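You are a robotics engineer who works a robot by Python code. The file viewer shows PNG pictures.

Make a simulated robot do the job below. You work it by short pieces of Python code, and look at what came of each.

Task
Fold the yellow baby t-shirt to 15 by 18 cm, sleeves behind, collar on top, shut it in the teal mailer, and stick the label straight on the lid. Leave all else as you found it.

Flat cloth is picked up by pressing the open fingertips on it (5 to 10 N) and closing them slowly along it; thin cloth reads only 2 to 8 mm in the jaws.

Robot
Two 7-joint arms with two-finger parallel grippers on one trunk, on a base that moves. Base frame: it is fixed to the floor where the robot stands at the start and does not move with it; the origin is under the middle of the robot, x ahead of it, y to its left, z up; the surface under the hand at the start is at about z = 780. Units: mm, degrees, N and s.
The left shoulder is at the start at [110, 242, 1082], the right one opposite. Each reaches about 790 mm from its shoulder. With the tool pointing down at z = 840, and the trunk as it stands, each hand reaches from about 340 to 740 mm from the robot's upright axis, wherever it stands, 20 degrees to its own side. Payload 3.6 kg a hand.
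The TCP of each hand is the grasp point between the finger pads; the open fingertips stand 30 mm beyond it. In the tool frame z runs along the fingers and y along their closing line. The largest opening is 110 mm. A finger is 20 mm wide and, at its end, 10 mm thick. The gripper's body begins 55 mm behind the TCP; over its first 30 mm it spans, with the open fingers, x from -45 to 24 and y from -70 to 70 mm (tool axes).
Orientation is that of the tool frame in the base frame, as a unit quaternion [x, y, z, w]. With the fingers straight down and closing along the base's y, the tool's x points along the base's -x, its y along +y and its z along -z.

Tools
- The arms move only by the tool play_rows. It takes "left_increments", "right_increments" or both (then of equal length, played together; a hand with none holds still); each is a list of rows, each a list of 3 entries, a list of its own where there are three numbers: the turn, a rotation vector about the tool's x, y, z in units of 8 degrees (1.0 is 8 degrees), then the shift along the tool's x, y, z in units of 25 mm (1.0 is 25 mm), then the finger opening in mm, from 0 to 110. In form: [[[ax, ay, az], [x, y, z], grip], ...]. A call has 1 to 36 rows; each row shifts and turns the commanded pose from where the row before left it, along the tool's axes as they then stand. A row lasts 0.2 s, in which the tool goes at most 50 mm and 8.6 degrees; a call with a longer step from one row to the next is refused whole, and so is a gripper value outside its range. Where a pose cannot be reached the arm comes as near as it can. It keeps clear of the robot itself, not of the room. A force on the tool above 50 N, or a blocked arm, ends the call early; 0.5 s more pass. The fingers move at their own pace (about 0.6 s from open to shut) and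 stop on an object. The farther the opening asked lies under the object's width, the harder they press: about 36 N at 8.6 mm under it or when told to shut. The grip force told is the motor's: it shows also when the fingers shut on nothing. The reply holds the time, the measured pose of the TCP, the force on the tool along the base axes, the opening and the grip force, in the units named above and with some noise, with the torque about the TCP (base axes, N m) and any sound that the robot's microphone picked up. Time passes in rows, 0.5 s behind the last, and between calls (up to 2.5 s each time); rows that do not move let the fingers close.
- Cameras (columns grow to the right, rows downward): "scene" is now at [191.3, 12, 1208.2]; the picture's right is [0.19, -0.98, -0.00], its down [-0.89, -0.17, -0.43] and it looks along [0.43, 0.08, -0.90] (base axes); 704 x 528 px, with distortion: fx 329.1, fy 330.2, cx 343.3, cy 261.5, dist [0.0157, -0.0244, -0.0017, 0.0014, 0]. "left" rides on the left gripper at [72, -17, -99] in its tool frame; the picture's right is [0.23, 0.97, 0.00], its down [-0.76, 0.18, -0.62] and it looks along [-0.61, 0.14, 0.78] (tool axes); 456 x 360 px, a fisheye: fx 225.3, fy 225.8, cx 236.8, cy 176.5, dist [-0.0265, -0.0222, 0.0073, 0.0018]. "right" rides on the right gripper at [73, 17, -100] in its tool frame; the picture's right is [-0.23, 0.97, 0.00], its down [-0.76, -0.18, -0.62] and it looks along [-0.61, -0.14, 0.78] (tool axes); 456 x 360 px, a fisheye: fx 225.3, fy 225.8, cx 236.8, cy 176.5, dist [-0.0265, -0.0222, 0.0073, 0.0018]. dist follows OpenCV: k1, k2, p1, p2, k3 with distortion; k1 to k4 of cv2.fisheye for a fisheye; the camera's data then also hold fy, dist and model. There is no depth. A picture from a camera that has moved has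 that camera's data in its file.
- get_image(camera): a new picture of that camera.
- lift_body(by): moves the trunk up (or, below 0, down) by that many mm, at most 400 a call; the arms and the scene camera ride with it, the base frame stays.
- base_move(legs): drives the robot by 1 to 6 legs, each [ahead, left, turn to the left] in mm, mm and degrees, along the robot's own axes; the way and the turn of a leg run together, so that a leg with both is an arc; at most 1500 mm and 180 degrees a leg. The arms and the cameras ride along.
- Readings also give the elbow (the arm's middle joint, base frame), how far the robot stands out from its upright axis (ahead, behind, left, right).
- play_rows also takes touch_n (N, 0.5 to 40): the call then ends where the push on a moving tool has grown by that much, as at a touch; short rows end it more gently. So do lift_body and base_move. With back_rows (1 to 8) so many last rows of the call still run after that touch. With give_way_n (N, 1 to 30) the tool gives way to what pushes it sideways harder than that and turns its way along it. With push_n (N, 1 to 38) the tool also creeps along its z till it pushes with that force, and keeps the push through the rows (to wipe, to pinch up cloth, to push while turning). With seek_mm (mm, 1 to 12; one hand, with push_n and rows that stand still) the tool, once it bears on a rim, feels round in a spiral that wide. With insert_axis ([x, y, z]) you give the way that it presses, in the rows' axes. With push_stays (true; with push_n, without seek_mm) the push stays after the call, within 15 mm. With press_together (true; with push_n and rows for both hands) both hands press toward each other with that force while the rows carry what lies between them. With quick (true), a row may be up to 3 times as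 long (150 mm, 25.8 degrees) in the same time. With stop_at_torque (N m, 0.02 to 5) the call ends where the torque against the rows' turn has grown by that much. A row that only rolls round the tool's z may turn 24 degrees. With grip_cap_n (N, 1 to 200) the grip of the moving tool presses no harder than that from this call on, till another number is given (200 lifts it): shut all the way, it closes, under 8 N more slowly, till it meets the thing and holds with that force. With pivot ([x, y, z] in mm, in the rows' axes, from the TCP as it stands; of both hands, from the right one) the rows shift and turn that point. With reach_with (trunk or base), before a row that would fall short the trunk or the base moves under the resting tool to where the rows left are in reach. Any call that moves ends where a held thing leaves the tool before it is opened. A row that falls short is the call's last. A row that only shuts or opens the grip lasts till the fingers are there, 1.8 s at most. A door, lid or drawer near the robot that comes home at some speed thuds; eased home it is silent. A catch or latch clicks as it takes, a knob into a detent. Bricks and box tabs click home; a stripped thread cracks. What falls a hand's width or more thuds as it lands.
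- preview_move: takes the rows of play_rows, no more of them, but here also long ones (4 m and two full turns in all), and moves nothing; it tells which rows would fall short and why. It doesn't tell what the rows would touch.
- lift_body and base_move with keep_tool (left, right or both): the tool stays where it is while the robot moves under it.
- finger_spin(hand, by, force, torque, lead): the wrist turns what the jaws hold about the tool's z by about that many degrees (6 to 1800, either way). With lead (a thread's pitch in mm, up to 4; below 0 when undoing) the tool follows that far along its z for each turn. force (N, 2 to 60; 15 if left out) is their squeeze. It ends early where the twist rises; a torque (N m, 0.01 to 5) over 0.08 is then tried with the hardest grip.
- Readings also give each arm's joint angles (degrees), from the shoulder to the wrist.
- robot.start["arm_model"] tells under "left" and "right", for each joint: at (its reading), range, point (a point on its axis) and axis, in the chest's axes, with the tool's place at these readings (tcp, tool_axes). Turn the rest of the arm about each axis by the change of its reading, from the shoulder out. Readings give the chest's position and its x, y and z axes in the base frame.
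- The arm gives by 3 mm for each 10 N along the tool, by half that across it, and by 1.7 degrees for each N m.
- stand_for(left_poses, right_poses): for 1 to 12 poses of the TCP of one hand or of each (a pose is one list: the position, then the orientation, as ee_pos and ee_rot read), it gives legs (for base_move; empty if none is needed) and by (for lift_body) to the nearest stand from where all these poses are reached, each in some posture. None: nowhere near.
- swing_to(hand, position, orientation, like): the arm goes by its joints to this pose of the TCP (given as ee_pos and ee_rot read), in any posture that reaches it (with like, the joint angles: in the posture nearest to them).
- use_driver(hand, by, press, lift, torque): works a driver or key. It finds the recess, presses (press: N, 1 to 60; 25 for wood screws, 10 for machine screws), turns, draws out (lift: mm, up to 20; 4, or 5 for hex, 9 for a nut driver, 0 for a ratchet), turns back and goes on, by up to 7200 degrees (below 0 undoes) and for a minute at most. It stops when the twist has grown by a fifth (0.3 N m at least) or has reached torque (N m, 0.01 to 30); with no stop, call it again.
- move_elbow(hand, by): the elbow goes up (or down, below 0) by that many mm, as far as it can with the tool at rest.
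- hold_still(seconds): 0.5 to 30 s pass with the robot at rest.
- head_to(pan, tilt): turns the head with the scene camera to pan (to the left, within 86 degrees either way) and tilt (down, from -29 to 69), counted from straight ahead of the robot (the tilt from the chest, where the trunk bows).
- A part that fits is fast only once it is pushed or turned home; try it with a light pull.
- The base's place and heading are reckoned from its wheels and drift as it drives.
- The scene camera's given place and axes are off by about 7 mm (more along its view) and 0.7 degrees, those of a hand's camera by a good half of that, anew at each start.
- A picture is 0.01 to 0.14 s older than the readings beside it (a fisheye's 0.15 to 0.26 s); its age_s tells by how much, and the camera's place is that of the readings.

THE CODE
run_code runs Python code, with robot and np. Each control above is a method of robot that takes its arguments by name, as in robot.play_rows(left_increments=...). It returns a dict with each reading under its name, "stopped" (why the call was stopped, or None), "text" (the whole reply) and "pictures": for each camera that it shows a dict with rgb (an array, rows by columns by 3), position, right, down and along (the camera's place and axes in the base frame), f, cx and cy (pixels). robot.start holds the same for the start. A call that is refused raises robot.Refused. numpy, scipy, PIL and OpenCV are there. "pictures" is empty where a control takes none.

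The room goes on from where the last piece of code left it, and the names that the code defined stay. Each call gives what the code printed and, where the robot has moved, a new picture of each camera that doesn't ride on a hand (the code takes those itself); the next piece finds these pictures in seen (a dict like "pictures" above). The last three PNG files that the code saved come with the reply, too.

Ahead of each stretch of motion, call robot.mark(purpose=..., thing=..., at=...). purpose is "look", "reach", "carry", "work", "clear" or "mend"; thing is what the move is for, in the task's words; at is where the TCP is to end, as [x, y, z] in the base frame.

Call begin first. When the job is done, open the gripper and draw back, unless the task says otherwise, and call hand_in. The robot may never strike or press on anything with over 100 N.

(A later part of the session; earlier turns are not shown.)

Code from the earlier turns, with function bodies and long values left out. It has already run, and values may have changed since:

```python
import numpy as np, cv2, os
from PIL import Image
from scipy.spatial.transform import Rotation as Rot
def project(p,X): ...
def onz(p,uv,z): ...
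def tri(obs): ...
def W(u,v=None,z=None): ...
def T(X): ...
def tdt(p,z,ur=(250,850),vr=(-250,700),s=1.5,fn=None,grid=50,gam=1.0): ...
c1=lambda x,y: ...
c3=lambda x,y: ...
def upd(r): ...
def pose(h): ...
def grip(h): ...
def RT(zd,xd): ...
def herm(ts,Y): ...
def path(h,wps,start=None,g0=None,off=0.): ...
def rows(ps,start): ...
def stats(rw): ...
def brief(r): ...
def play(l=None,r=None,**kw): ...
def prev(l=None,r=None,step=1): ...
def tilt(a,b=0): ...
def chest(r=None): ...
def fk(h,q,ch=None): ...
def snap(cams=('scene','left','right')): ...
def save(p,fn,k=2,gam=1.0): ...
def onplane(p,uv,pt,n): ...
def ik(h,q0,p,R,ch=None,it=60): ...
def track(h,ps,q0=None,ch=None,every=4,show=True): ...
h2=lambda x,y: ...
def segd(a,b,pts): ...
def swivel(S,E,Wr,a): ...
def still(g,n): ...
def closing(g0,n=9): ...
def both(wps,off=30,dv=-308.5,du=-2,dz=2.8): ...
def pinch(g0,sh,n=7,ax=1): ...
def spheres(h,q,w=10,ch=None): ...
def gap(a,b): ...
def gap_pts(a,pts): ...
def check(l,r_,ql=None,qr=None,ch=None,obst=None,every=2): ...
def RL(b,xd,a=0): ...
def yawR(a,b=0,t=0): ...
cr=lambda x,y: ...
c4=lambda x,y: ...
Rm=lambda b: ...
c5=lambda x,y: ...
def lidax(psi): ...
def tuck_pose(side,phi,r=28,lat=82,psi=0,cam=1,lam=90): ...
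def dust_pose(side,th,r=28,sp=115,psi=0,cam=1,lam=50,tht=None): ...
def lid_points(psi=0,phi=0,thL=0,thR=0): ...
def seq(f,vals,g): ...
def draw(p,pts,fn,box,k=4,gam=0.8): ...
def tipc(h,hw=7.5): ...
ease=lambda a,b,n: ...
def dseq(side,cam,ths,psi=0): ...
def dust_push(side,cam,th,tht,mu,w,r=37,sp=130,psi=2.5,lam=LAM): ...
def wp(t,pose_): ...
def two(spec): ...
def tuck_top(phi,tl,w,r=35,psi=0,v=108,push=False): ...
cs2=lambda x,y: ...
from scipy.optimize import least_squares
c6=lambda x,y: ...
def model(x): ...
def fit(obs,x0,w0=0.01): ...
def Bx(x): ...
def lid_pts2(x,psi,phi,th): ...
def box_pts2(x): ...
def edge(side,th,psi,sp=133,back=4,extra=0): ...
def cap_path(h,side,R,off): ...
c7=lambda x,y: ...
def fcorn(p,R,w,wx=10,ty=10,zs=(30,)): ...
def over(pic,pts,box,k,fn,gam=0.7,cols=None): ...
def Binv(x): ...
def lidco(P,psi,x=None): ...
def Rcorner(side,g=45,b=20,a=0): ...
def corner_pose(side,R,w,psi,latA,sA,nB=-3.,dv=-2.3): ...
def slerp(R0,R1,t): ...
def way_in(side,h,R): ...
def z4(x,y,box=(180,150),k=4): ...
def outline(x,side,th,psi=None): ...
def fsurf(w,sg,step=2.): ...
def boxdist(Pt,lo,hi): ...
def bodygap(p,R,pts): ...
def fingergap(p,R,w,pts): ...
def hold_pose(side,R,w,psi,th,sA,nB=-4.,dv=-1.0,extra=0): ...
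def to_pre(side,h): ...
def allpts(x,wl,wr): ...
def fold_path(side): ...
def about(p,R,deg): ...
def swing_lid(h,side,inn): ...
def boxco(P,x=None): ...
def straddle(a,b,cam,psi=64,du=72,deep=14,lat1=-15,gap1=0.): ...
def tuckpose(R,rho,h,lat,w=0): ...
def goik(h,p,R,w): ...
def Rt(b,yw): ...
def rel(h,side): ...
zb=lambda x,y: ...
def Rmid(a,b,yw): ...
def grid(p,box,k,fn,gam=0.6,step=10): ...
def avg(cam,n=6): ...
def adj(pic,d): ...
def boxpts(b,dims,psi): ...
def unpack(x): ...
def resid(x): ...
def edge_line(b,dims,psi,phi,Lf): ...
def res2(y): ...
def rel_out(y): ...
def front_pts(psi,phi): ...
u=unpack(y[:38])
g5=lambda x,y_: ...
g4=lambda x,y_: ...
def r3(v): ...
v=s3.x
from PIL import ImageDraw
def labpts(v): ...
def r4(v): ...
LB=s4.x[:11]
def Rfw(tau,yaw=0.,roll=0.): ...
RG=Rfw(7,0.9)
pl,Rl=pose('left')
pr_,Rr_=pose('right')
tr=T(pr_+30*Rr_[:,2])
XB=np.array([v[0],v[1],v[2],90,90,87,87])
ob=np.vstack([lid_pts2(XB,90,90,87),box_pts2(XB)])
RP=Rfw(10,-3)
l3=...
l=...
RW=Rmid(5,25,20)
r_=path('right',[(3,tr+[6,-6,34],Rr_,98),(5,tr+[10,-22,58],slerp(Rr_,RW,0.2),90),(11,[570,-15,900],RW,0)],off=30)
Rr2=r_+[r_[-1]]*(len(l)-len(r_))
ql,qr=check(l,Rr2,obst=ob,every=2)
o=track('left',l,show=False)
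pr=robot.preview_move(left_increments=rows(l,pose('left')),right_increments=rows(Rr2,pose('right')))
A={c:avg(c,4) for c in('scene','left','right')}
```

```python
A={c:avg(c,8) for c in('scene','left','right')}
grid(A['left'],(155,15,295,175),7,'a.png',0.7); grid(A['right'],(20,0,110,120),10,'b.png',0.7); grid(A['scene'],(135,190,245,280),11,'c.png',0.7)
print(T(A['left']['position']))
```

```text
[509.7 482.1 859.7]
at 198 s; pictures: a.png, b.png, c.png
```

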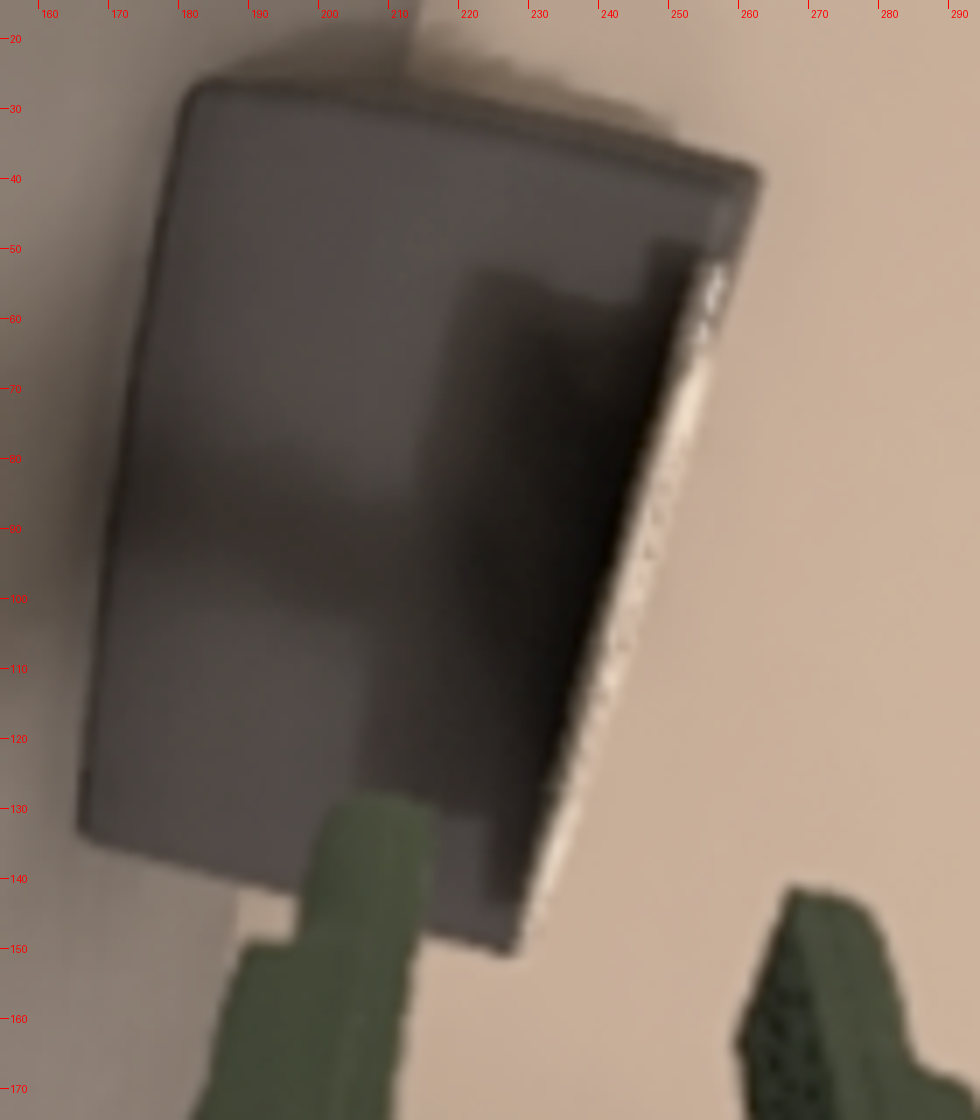

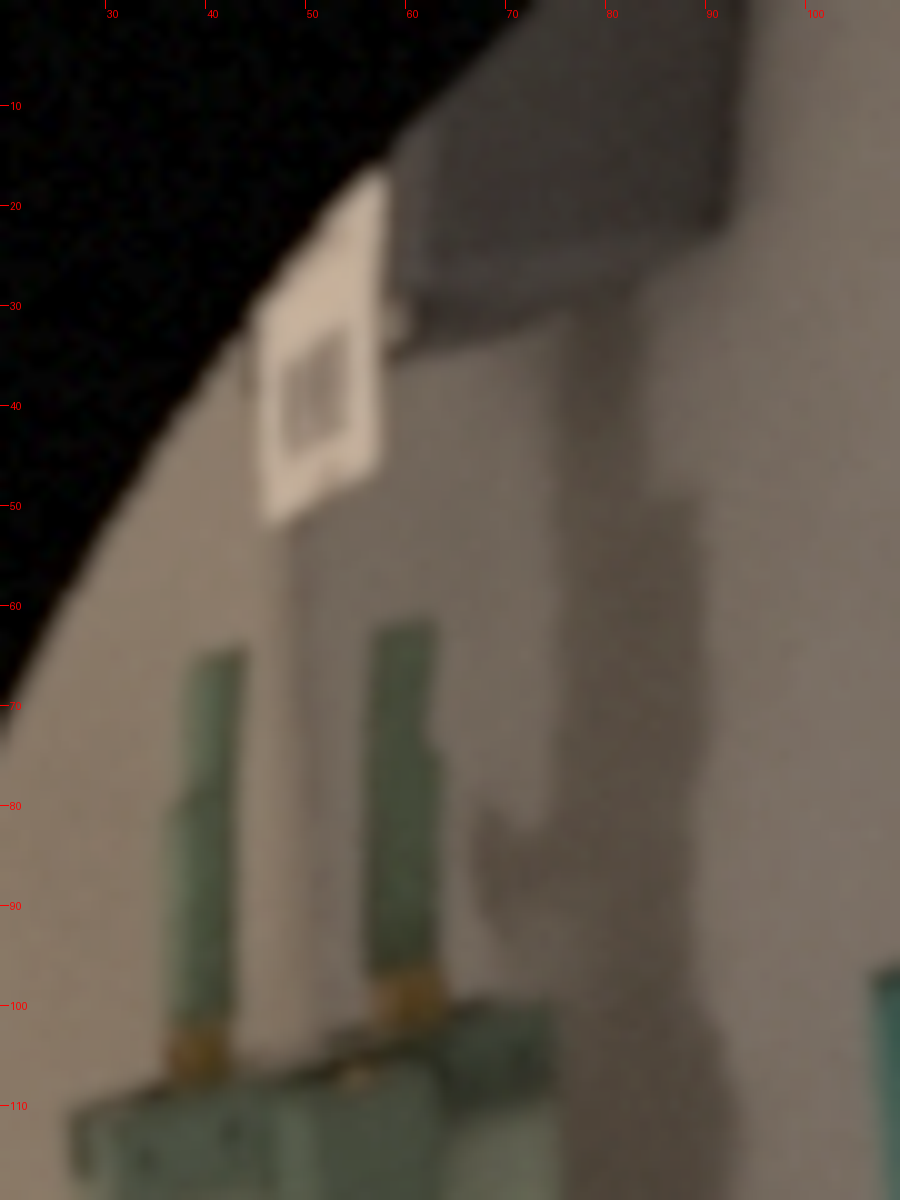

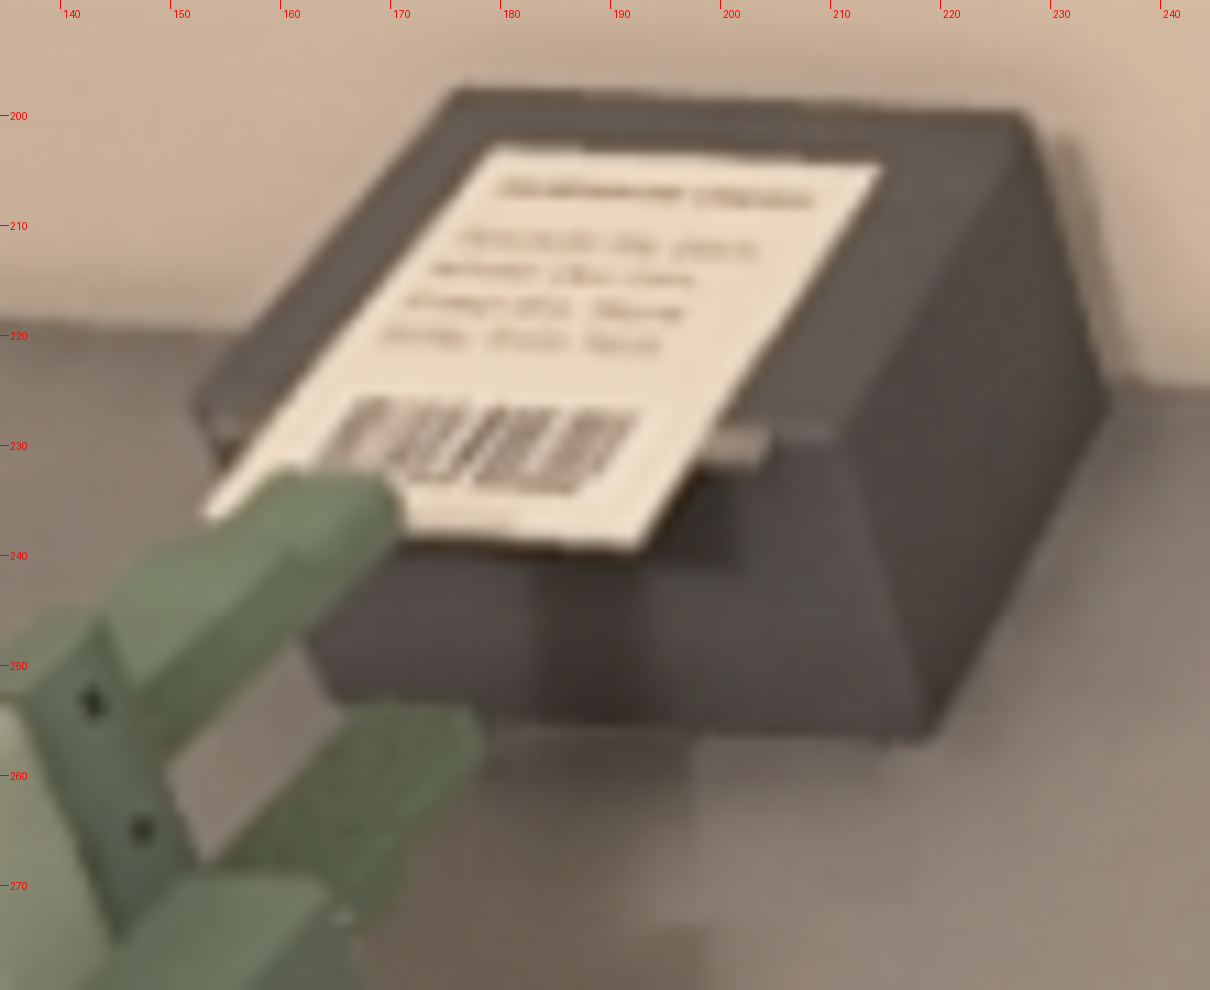

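```python
PLg=pose('left')
FT={'lo+':(9.5,-17,29),'lo-':(-9.5,-17,29),'up+':(9.5,17,29),'up-':(-9.5,17,29)}
LO2=[(A['scene'],{'NL':(152.7,236.4),'NR':(192.9,239.3),'FR':(215.1,204.5),'FL':(179.4,202.6),'DR':(219,256.8),'TR':(210.5,229),'lo+':(166.3,253.4),'lo-':(177.9,253.9),'up-':(171.6,236.3)}),
     (A['left'],{'NR':(251.5,66.2),'NL':(228.6,148),'DR':(181.6,26.2),'DL':(165.5,133.6),'TR':(262.5,39.5),'lo+':(216.8,128.8),'up+':(267.4,140.8),'up-':(259,163.5)}),
     (A['right'],{'NR':(57.6,46.3),'NL':(46.3,52.5),'DR':(92.5,22.7),'up-':(44.5,64.3),'lo+':(56.7,62)})]
def r5(v):
    P=labpts(v)
    for k in('DR','DL'): P[k]=P[k]+[0,0,v[29]]
    for k,q in FT.items(): P[k]=PLg[0]+PLg[1]@np.array(q)
    out=[]
    for i,(p,ob_) in enumerate(LO2):
        c=adj(p,v[11+6*i:17+6*i]+(u['sc'] if i==0 else 0))
        for k,q in ob_.items(): out+=list((project(c,P[k])-q)/(0.7 if i!=1 else 1.2))
    return np.r_[out,v[11:29]/np.r_[[4]*3,[.3]*3,[2.5]*3,[.3]*3,[5]*3,[.5]*3],v[29]/3]
s5=least_squares(r5,np.r_[LB,np.zeros(19)]); LB2=s5.x[:11]
print('u0,v0,z0,yaw,pitch,w,len,overhang,dl,dr,ztop',LB2,s5.x[29]); print(np.sqrt(np.diag(np.linalg.inv(s5.jac.T@s5.jac)))[:11]); print(np.round(s5.fun[:44],1).tolist())
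cs5=adj(A['scene'],s5.x[11:17]+u['sc'])
print('bar',T(onz(cs5,(203.5,231.5),LB2[2]-3)),T(onz(cs5,(204.5,228.5),LB2[2]-1)))
```

```text
u0,v0,z0,yaw,pitch,w,len,overhang,dl,dr,ztop [ 672.2  424.4  854.    22.   -12.7   15.1  224.1  101.3 -214.6   19.6  827.8] -38.88317472429266
[ 1.   0.7  0.7  1.6  2.   1.  28.8  1.9 10.3  3.   1.3]
[29.0, 4.9, -15.9, -1.0, -21.7, -1.8, 19.9, 2.1, -14.0, -6.0, -18.0, -12.5, 5.8, 3.3, 3.8, 3.8, 5.2, 4.6, -7.8, 38.5, 14.8, -41.2, -8.9, 10.2, 6.8, -0.5, -18.9, 12.1, 2.0, -3.9, 3.3, -1.8, 2.1, -1.9, -5.9, 5.3, 7.4, 1.2, -1.1, -16.5, 2.1, 2.0, -1.0, 5.3]
bar [[705.5 391.3 851. ]] [[712.5 392.1 853. ]]
at 198 s; pictures: none, as the robot has not moved
```

```python
LO2[1]=(A['left'],{'NL':(251.5,66.2),'NR':(228.6,148),'DL':(181.6,26.2),'DR':(165.5,133.6),'TR':(228,151),'lo+':(216.8,128.8),'up+':(267.4,140.8),'up-':(259,163.5)})
s5=least_squares(r5,np.r_[LB,np.zeros(19)],loss='soft_l1'); LB2=s5.x[:11]
print('u0,v0,z0,yaw,pitch,w,len,overhang,dl,dr,ztop',LB2,s5.x[29]); print(np.sqrt(np.diag(np.linalg.inv(s5.jac.T@s5.jac)))[:11]); print(np.round(s5.fun[:44],1).tolist())
cs5=adj(A['scene'],s5.x[11:17]+u['sc']); cl5=adj(A['left'],s5.x[17:23]); print(s5.x[11:29])
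print('bar',T(onz(cs5,(203.5,231.5),LB2[2]-3)),T(onz(cs5,(204.5,228.5),LB2[2]-1)))
over(cl5,list(labpts(LB2).values())+[PLg[0]+PLg[1]@np.array(q) for q in FT.values()],(155,15,295,175),7,'a.png')
```

```text
u0,v0,z0,yaw,pitch,w,len,overhang,dl,dr,ztop [670.6 424.2 853.7   0.5   0.8  76.6 114.7  36.1  57.3  57.9 851.4] 1.4449948564717257
[1.4 1.2 0.9 1.3 1.7 1.6 4.9 1.9 2.1 1.6 1.2]
[0.0, 0.2, -0.8, -0.6, -0.5, -0.0, 0.4, 0.0, 0.3, -1.2, -0.3, -0.2, 1.0, 0.0, -1.0, 0.2, 0.4, 2.2, -0.1, -0.4, -0.1, 4.2, -1.4, -0.2, -0.3, 0.8, -0.1, -0.4, 0.4, 0.4, 0.1, -0.6, 0.4, -0.6, -0.1, -0.1, 0.6, -1.0, -0.7, -0.1, 0.9, -0.2, -0.7, 1.4]
[ 0.9  7.2  0.6  0.  -0.2  0.3 -2.1  4.7 -1.1 -0.1  0.6 -0.   3.7  1.1  0.5  0.  -0.1 -0.3]
bar [[698.5 376.8 850.7]] [[705.4 377.1 852.7]]
at 198 s; pictures: a.png
```

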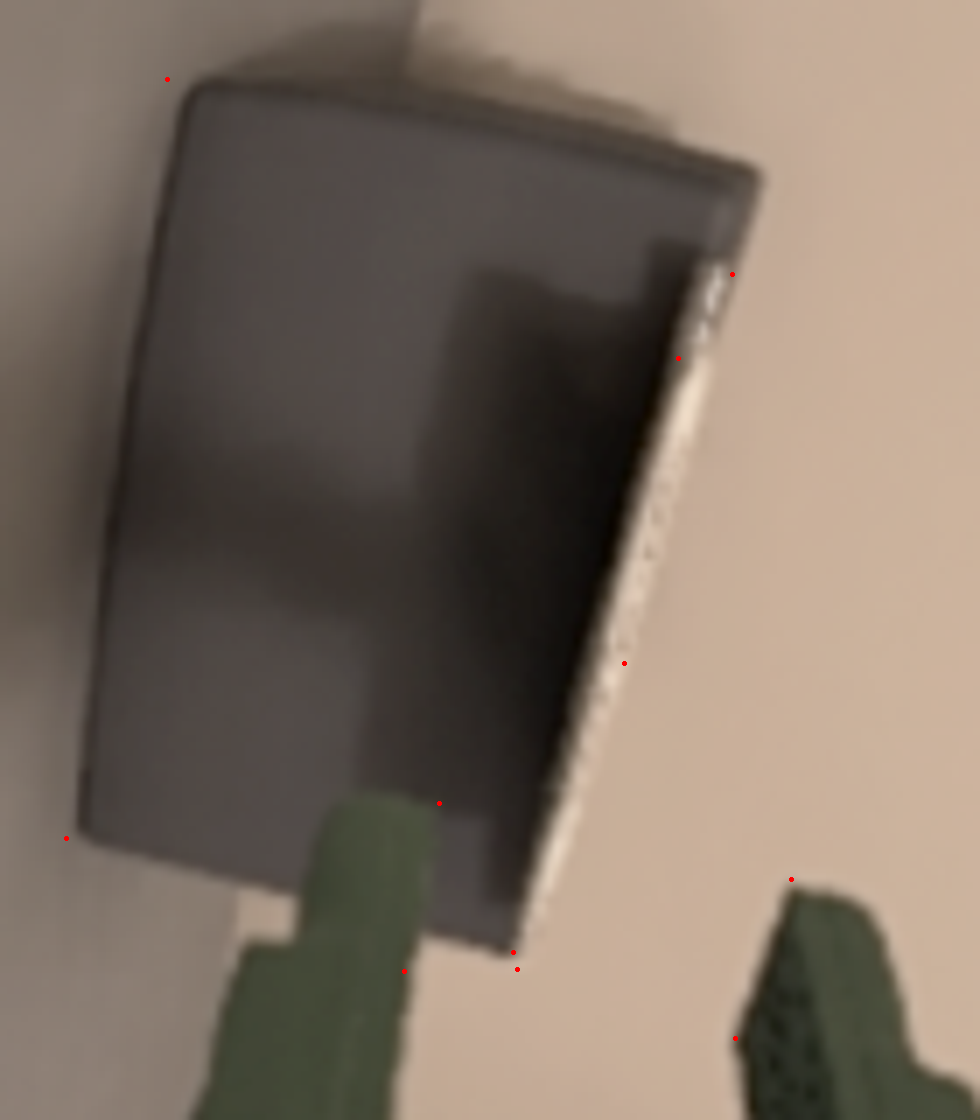

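```python
RG2=Rfw(4.5,0.6)
l=path('left',[(3,[664,423,856],slerp(PLg[1],RG2,0.8),28),(6,[690.5,424.2,855],RG2,20)],off=30)
l+= [(l[-1][0],l[-1][1],0)]*4
pr=robot.preview_move(left_increments=rows(l,pose('left'))); print(pr['text'])
if 'every row' in pr['text']:
    robot.mark(purpose='reach',thing='label',at=l[-1][0].tolist())
    res=play(l=l,grip_cap_n=30)
    A={c:avg(c,4) for c in('scene','left','right')}
    grid(A['left'],(120,0,380,240),4,'a.png',0.7); grid(A['right'],(20,0,110,120),8,'b.png',0.7); grid(A['scene'],(125,185,255,300),8,'c.png',0.7)
```

```text
every row is in reach
left_increments n 10 max 11.0 mm 0.9 deg
t 200.7 stopped: None
left tcp [661.1 424.8 859.6] tip [691.  425.  857.3] z [1.0, 0.01, -0.08] x [-0.01, 1.0, 0.0] F [0.3 0.6 3.1] w 0.0 gf 28.7 q [79.0, 63.4, -94.7, 96.9, -26.7, -49.2, 46.9] elb [ 251.7  557.1 1006.8]
right tcp [566.9 -27.1 924.4] tip [569.6 -14.6 897.2] z [0.09, 0.42, -0.91] x [0.94, 0.25, 0.21] F [ 0.1  0.  -0.1] w 0.0 gf 26.8 q [100.8, 33.1, -81.7, 93.2, -109.9, 86.0, 16.4] elb [ 378.3 -338.3 1066. ]
>> left joints allow a turn about the tool's z of: [250.0, -320.0]
at 201 s; pictures: scene, a.png, b.png, c.png
```

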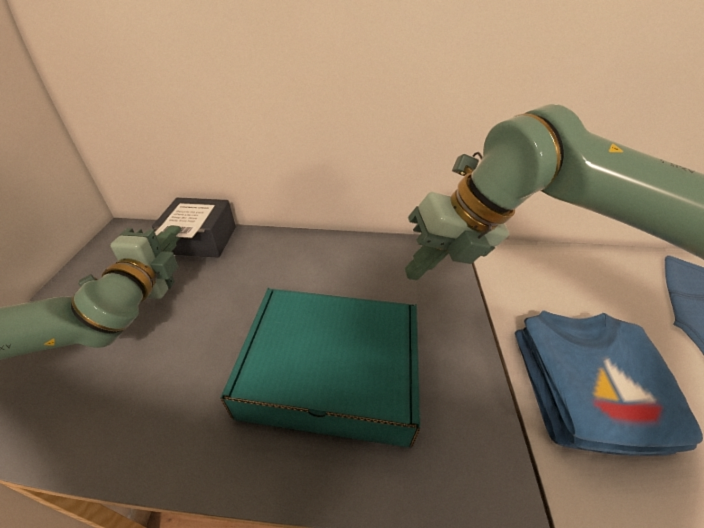

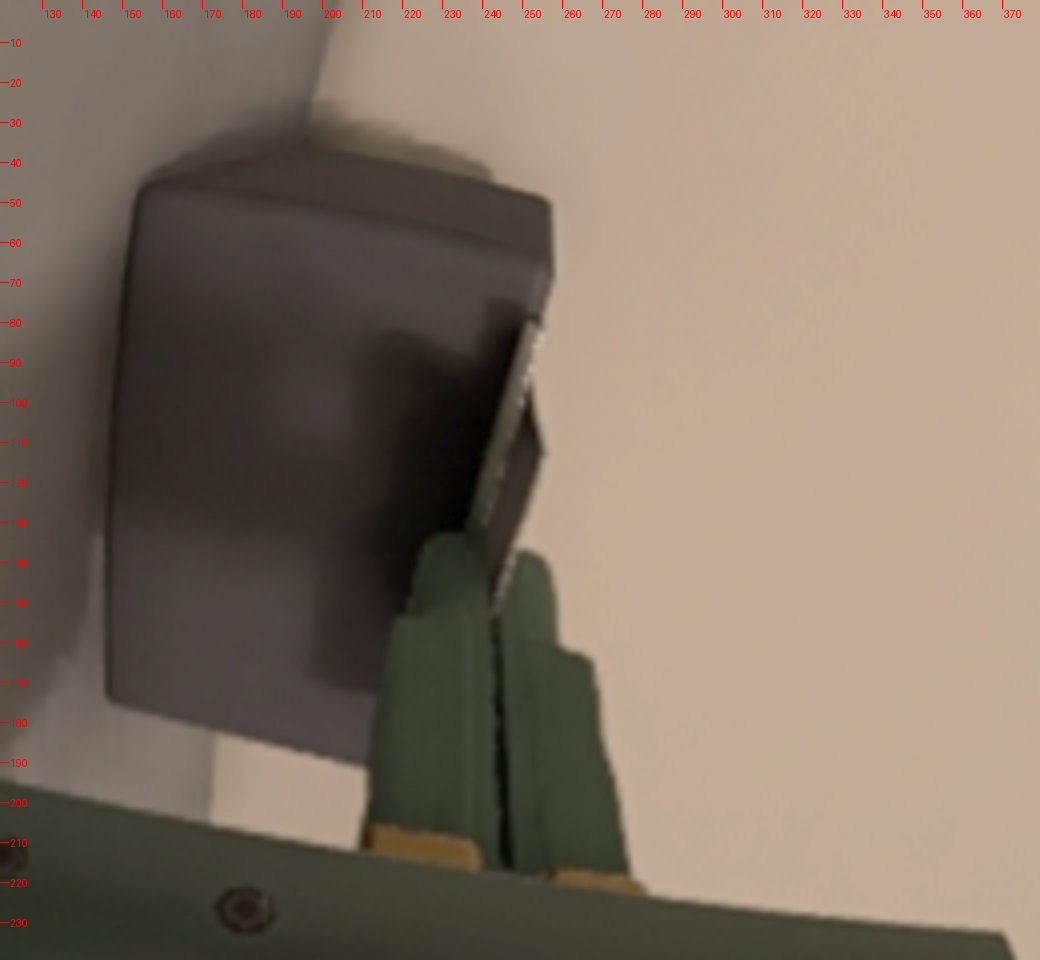

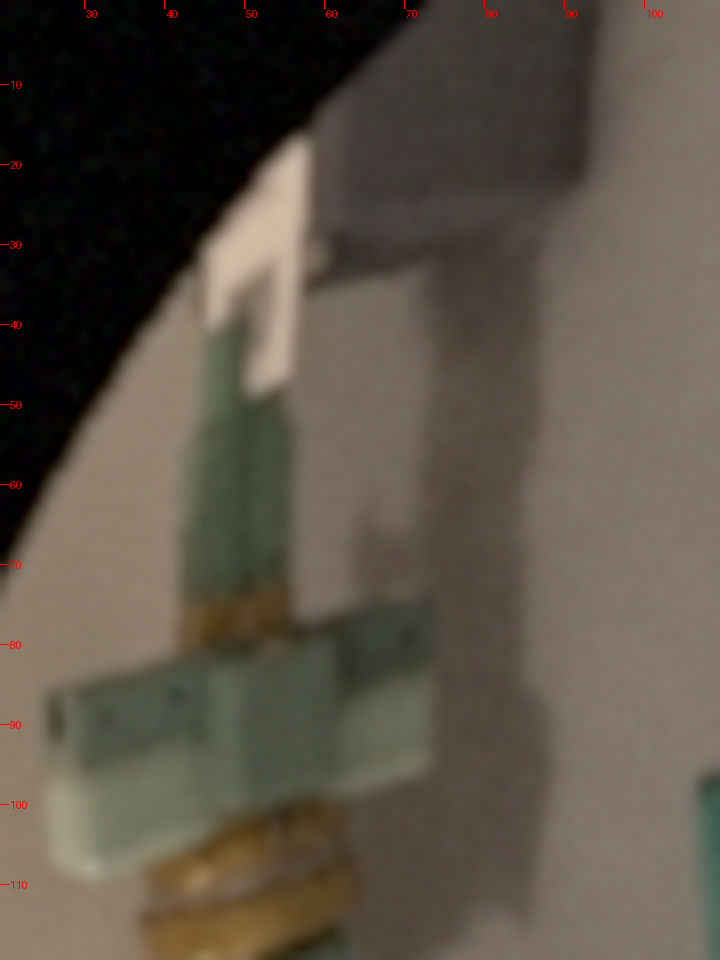

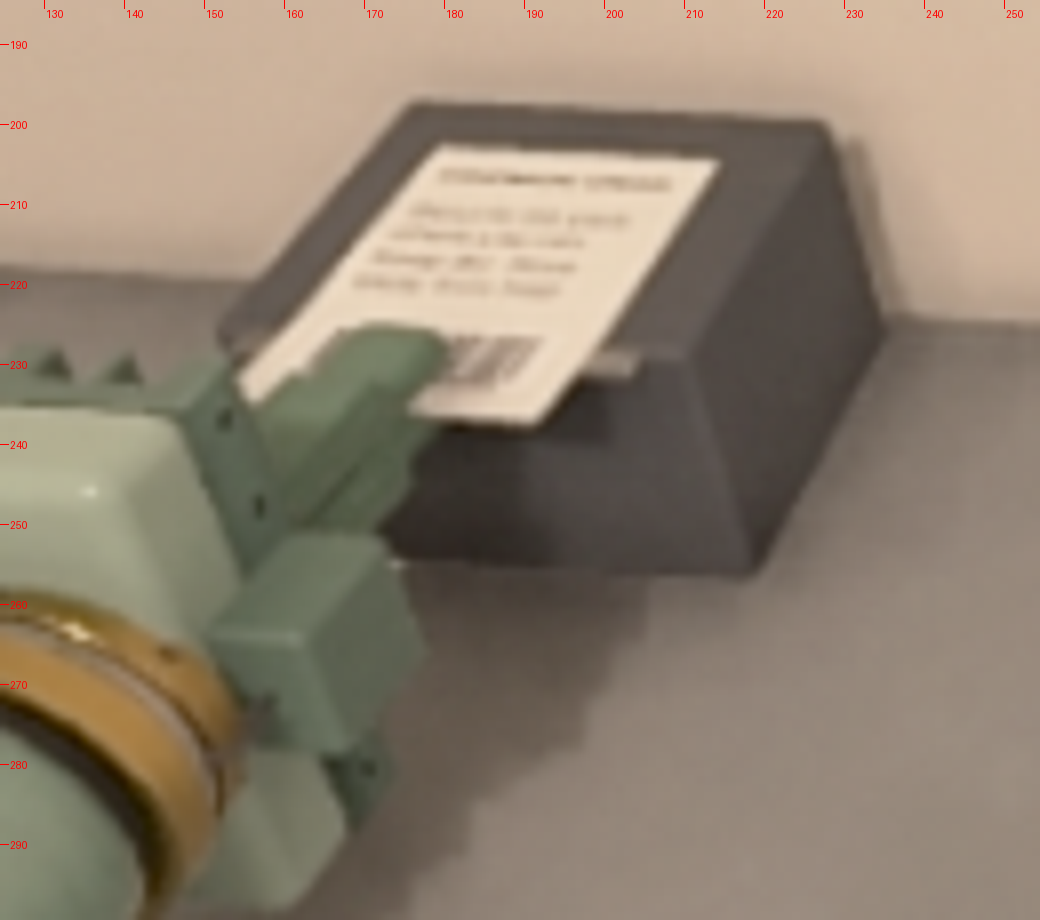

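```python
pl,Rl=pose('left'); tl=T(pl+30*Rl[:,2])
l=path('left',[(2,tl+[-2,0,11],Rl,0),(5,tl+[-16,-4,34],Rl,0)],off=30)
robot.mark(purpose='carry',thing='label',at=l[-1][0].tolist())
res=play(l=l,touch_n=12)
A={c:avg(c,6) for c in('scene','left','right')}
grid(A['left'],(120,0,380,240),4,'a.png',0.7); grid(A['right'],(10,0,110,120),8,'b.png',0.7); grid(A['scene'],(115,175,255,300),8,'c.png',0.7)
```

```text
left_increments n 5 max 11.7 mm 0.0 deg
t 202.7 stopped: None
left tcp [645.  420.4 892.2] tip [674.9 420.7 889.7] z [1.0, 0.01, -0.08] x [-0.01, 1.0, -0.0] F [ 0.5  0.4 -0.2] w 0.0 gf 29.1 q [81.7, 67.8, -93.8, 105.0, -19.4, -50.3, 40.2] elb [ 235.3  569.8 1022. ]
right tcp [567.  -27.  924.5] tip [569.7 -14.6 897.3] z [0.09, 0.42, -0.91] x [0.94, 0.25, 0.21] F [ 0.3  0.1 -0.5] w 0.0 gf 26.5 q [100.8, 33.1, -81.7, 93.2, -109.9, 86.0, 16.4] elb [ 378.3 -338.3 1066. ]
>> left joints allow a turn about the tool's z of: [240.0, -310.0]
at 203 s; pictures: scene, a.png, b.png, c.png
```

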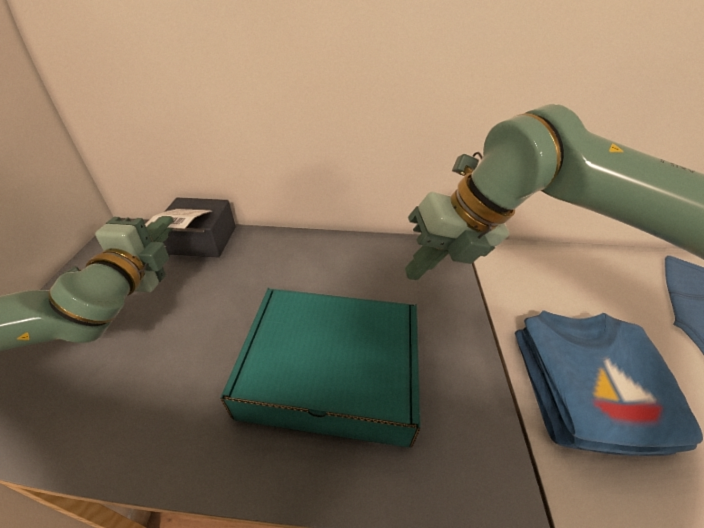

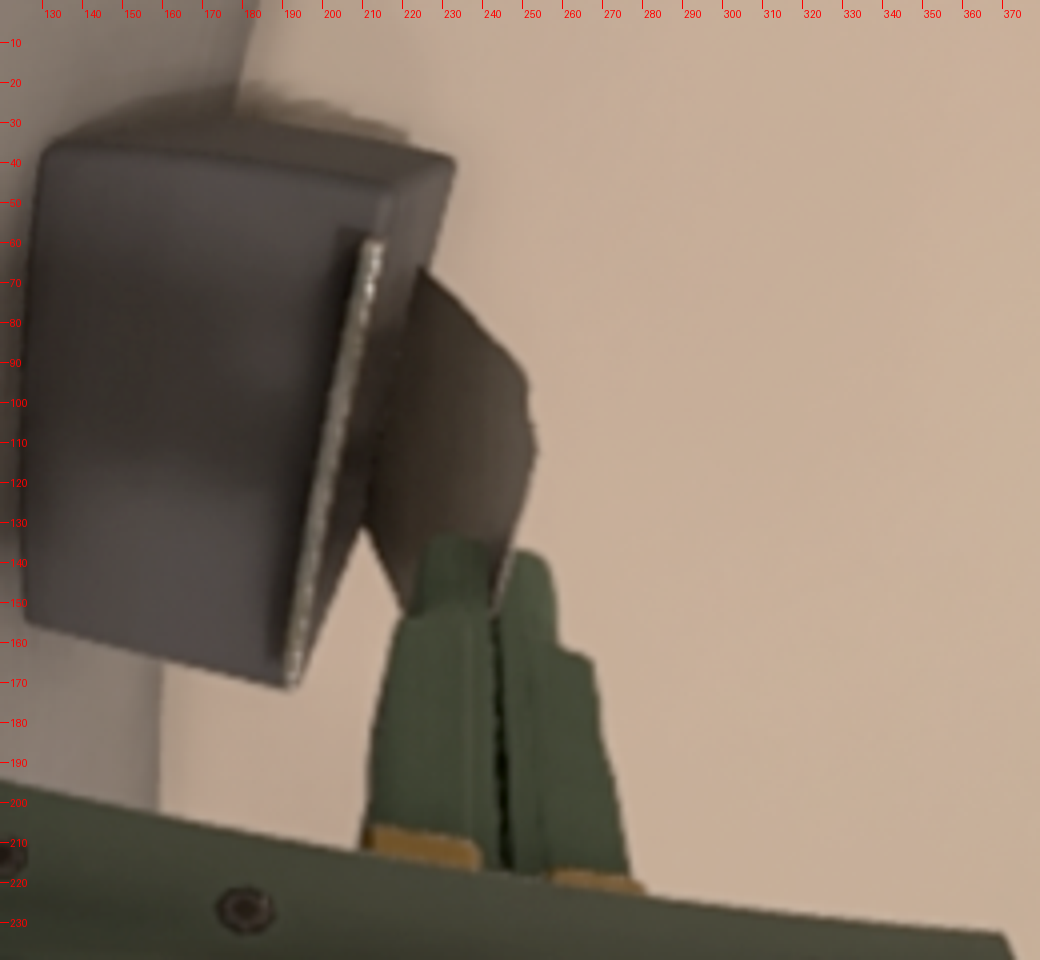

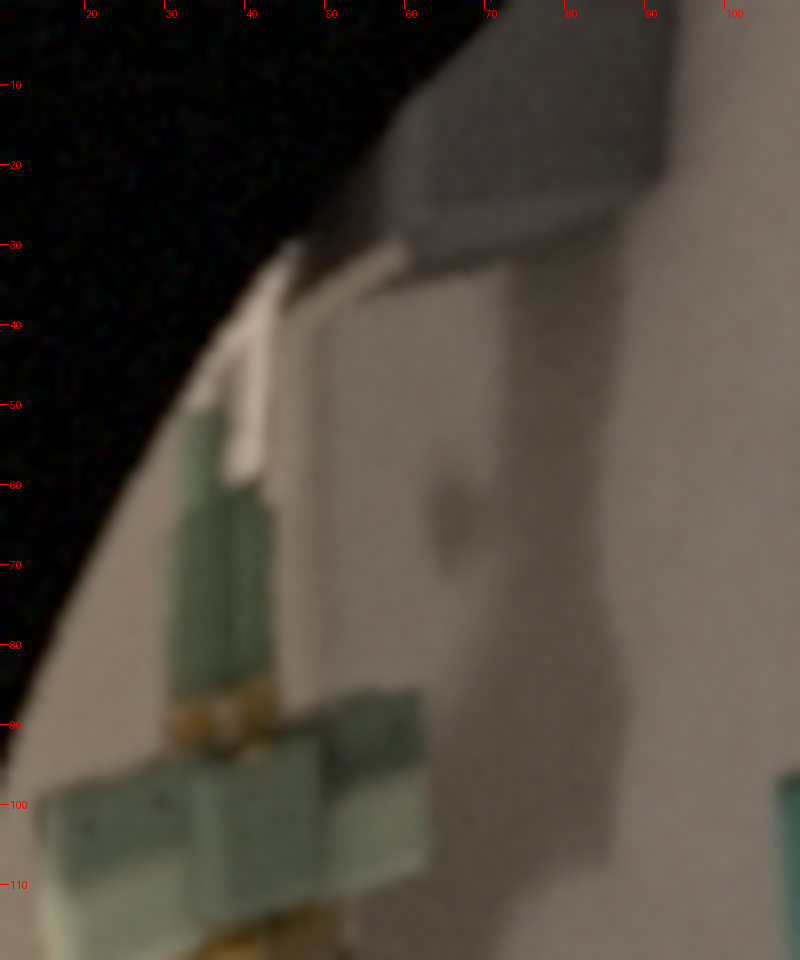

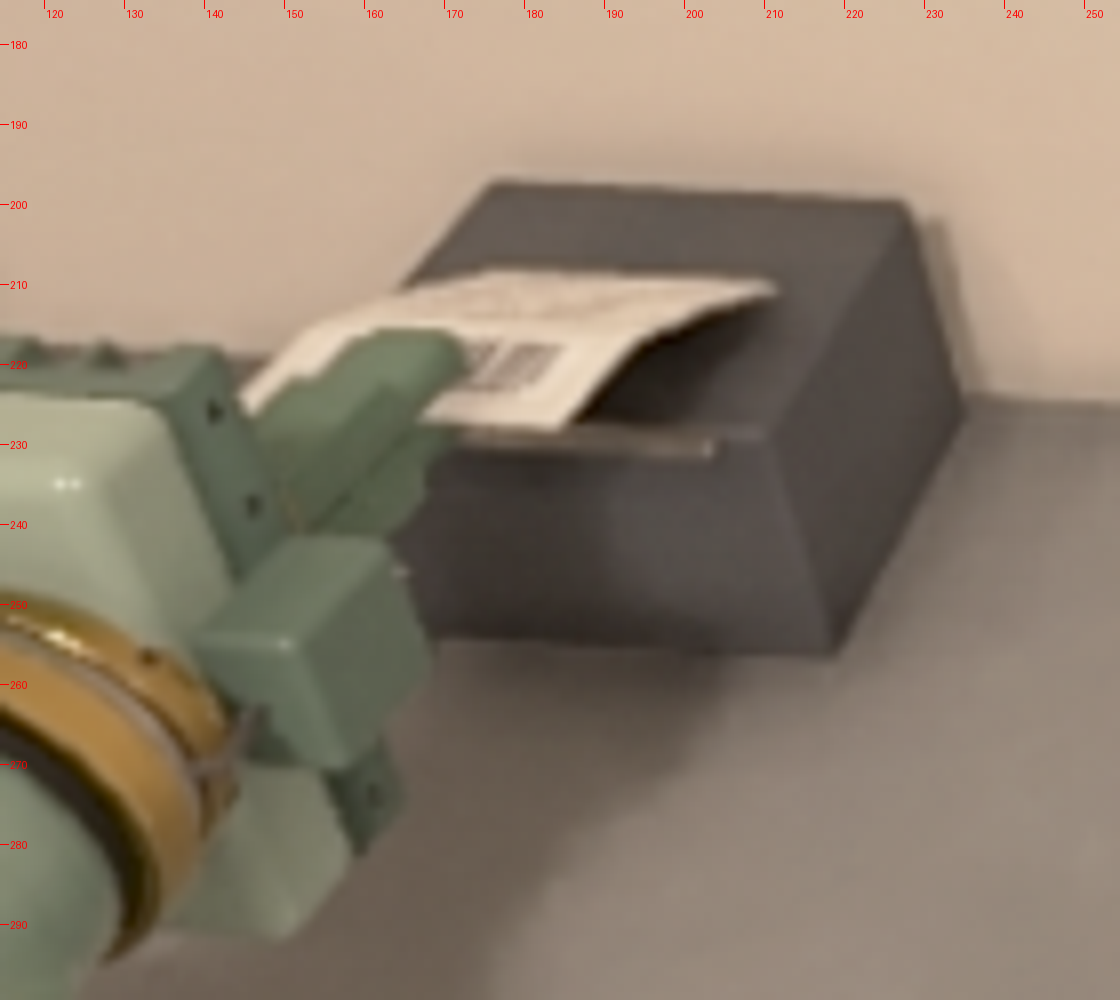

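```python
pl,Rl=pose('left'); tl=T(pl+30*Rl[:,2])
l=path('left',[(4,tl+[0,-14,48],Rfw(2,0.6),0)],off=30)
robot.mark(purpose='carry',thing='label',at=l[-1][0].tolist())
res=play(l=l)
A={c:avg(c,4) for c in('scene','left')}
grid(A['left'],(100,0,380,240),4,'a.png',0.7); grid(A['scene'],(105,165,255,300),8,'c.png',0.7)
```

```text
left_increments n 4 max 16.7 mm 1.0 deg
t 203.9 stopped: None
left tcp [644.5 406.4 938.9] tip [674.5 406.7 938.1] z [1.0, 0.01, -0.03] x [-0.01, 1.0, 0.0] F [0.3 0.5 0. ] w 0.0 gf 28.9 q [86.3, 68.7, -93.5, 109.8, -14.2, -53.5, 36.3] elb [ 235.5  571.8 1034.9]
right tcp [567.1 -27.  924.7] tip [569.8 -14.6 897.5] z [0.09, 0.42, -0.91] x [0.94, 0.25, 0.21] F [ 0.1  0.  -0.1] w 0.0 gf 27.2 q [100.8, 33.1, -81.7, 93.1, -109.9, 85.9, 16.4] elb [ 378.4 -338.1 1067. ]
>> left joints allow a turn about the tool's z of: [230.0, -300.0]
at 204 s; pictures: scene, a.png, c.png
```

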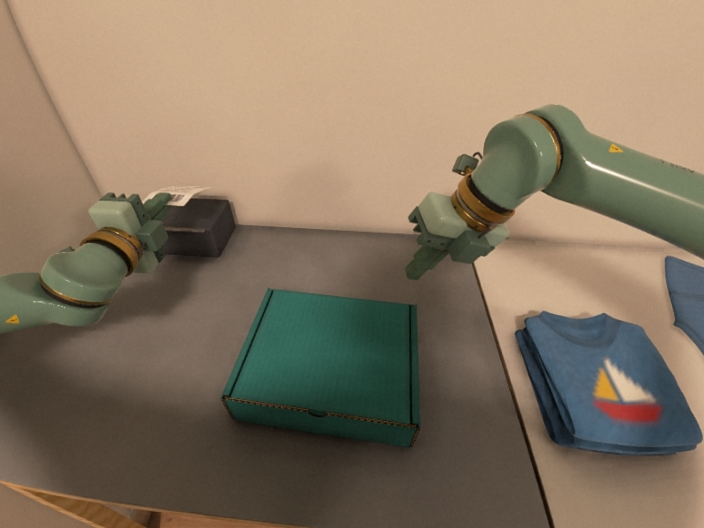

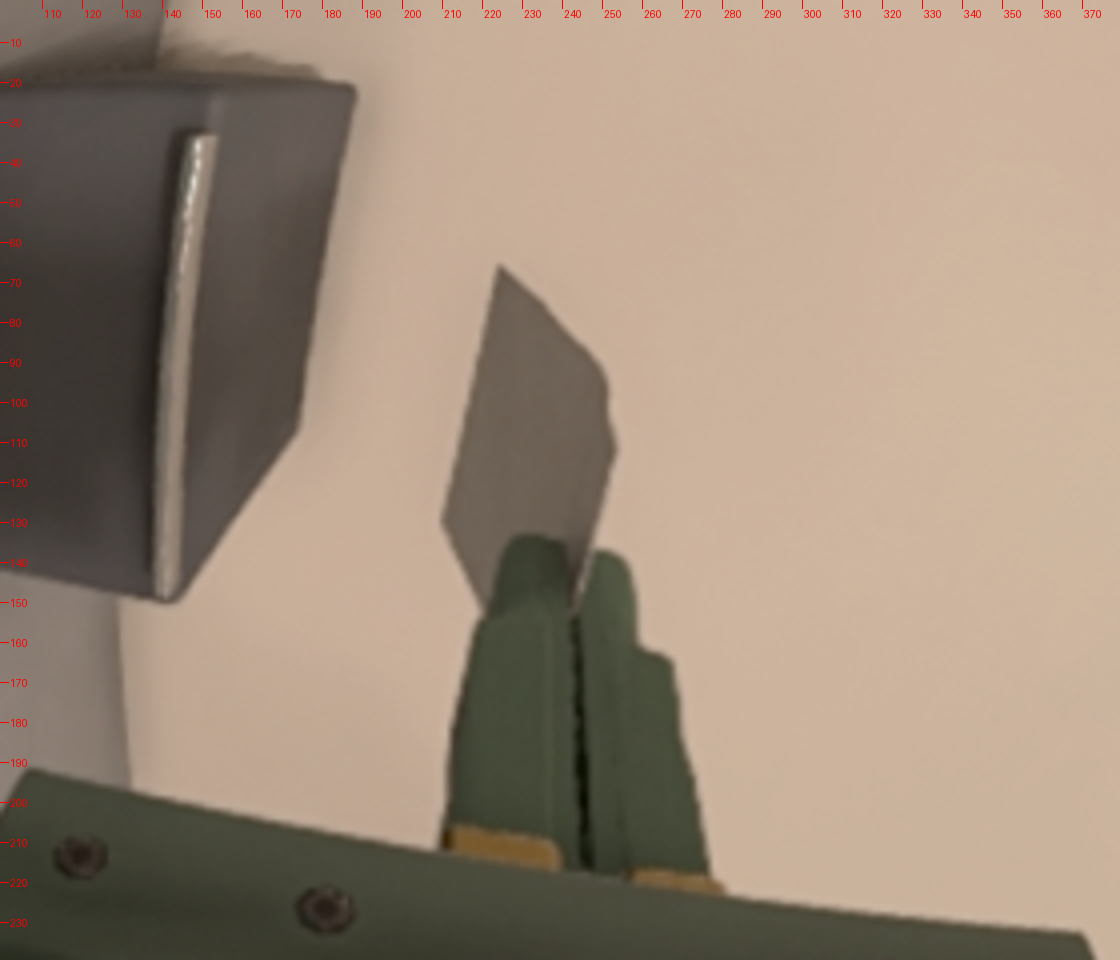

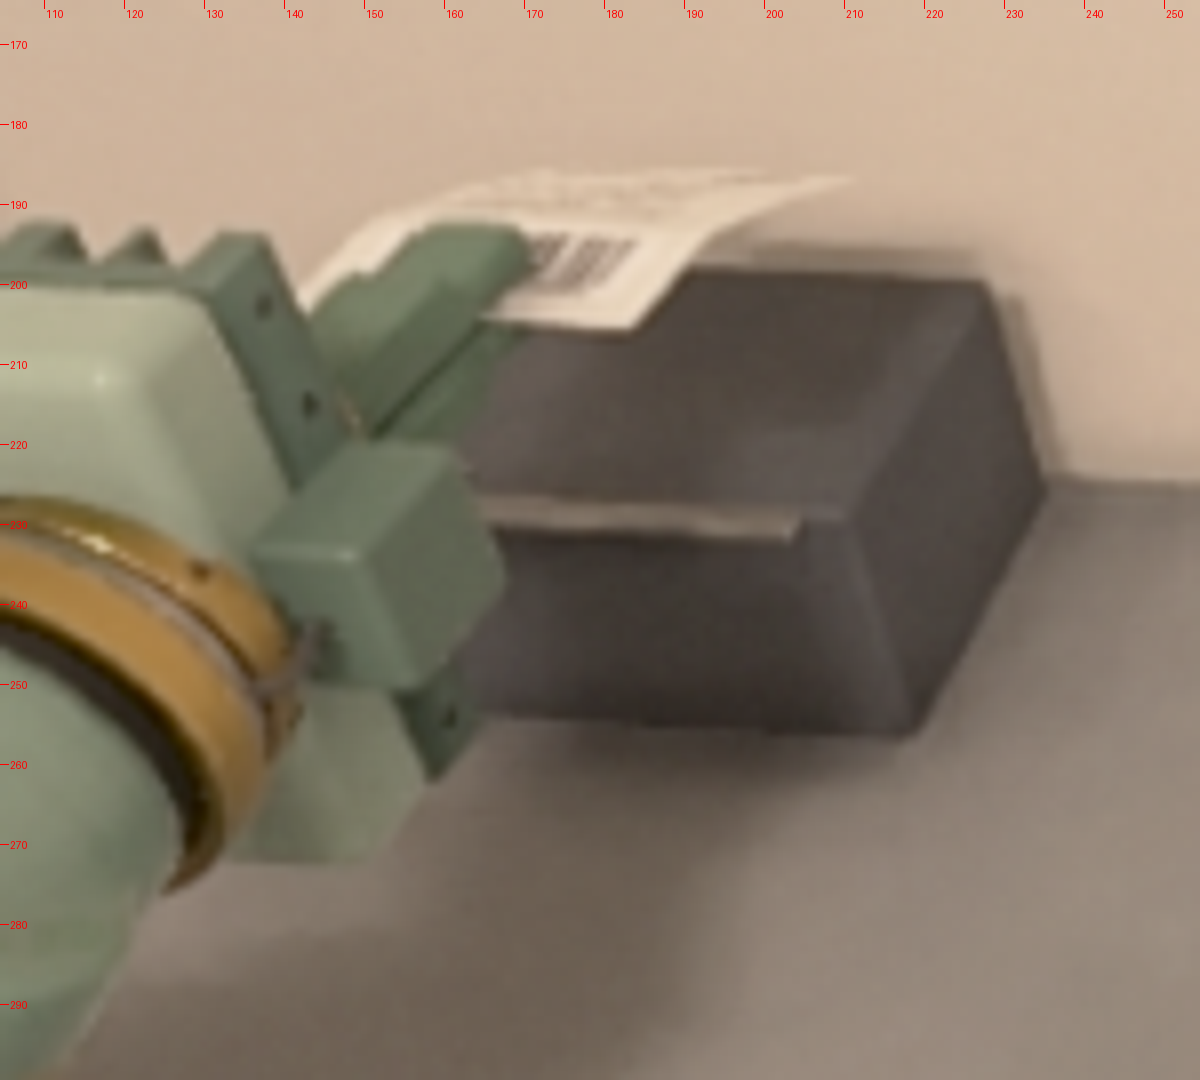

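```python
def find_views(c0,n=12,fn='a.png',rad=350):
    cands=[]
    for k,vv in list(globals().items()):
        if isinstance(vv,dict) and k not in('seen','vv','p','c'):
            its=[(k,vv)] if 'rgb' in vv else [(k+':'+c,p) for c,p in vv.items() if isinstance(p,dict) and 'rgb' in p]
            for nm,p in its:
                uv=project(p,c0); H_,W_=p['rgb'].shape[:2]
                if 10<uv[0]<W_-10 and 5<uv[1]<H_-5: cands.append((np.hypot(uv[0]-W_/2,uv[1]-H_/2),nm,p,uv))
    cands.sort(key=lambda x:x[0]); sheet=Image.new('RGB',(1368,1440))
    for i,(d,nm,p,uv) in enumerate(cands[:n]):
        im=Image.fromarray((255*(p['rgb']/255.)**.7).astype(np.uint8)); dr=ImageDraw.Draw(im); dr.ellipse([uv[0]-4,uv[1]-4,uv[0]+4,uv[1]+4],outline='red'); dr.text((2,2),nm,fill='red')
        sheet.paste(im.resize((456,360)),(456*(i%3),360*(i//3)))
    sheet.save(fn); print(len(cands))
find_views(W([-430,-50,100]))
```

```text
38
at 204 s; pictures: a.png
```

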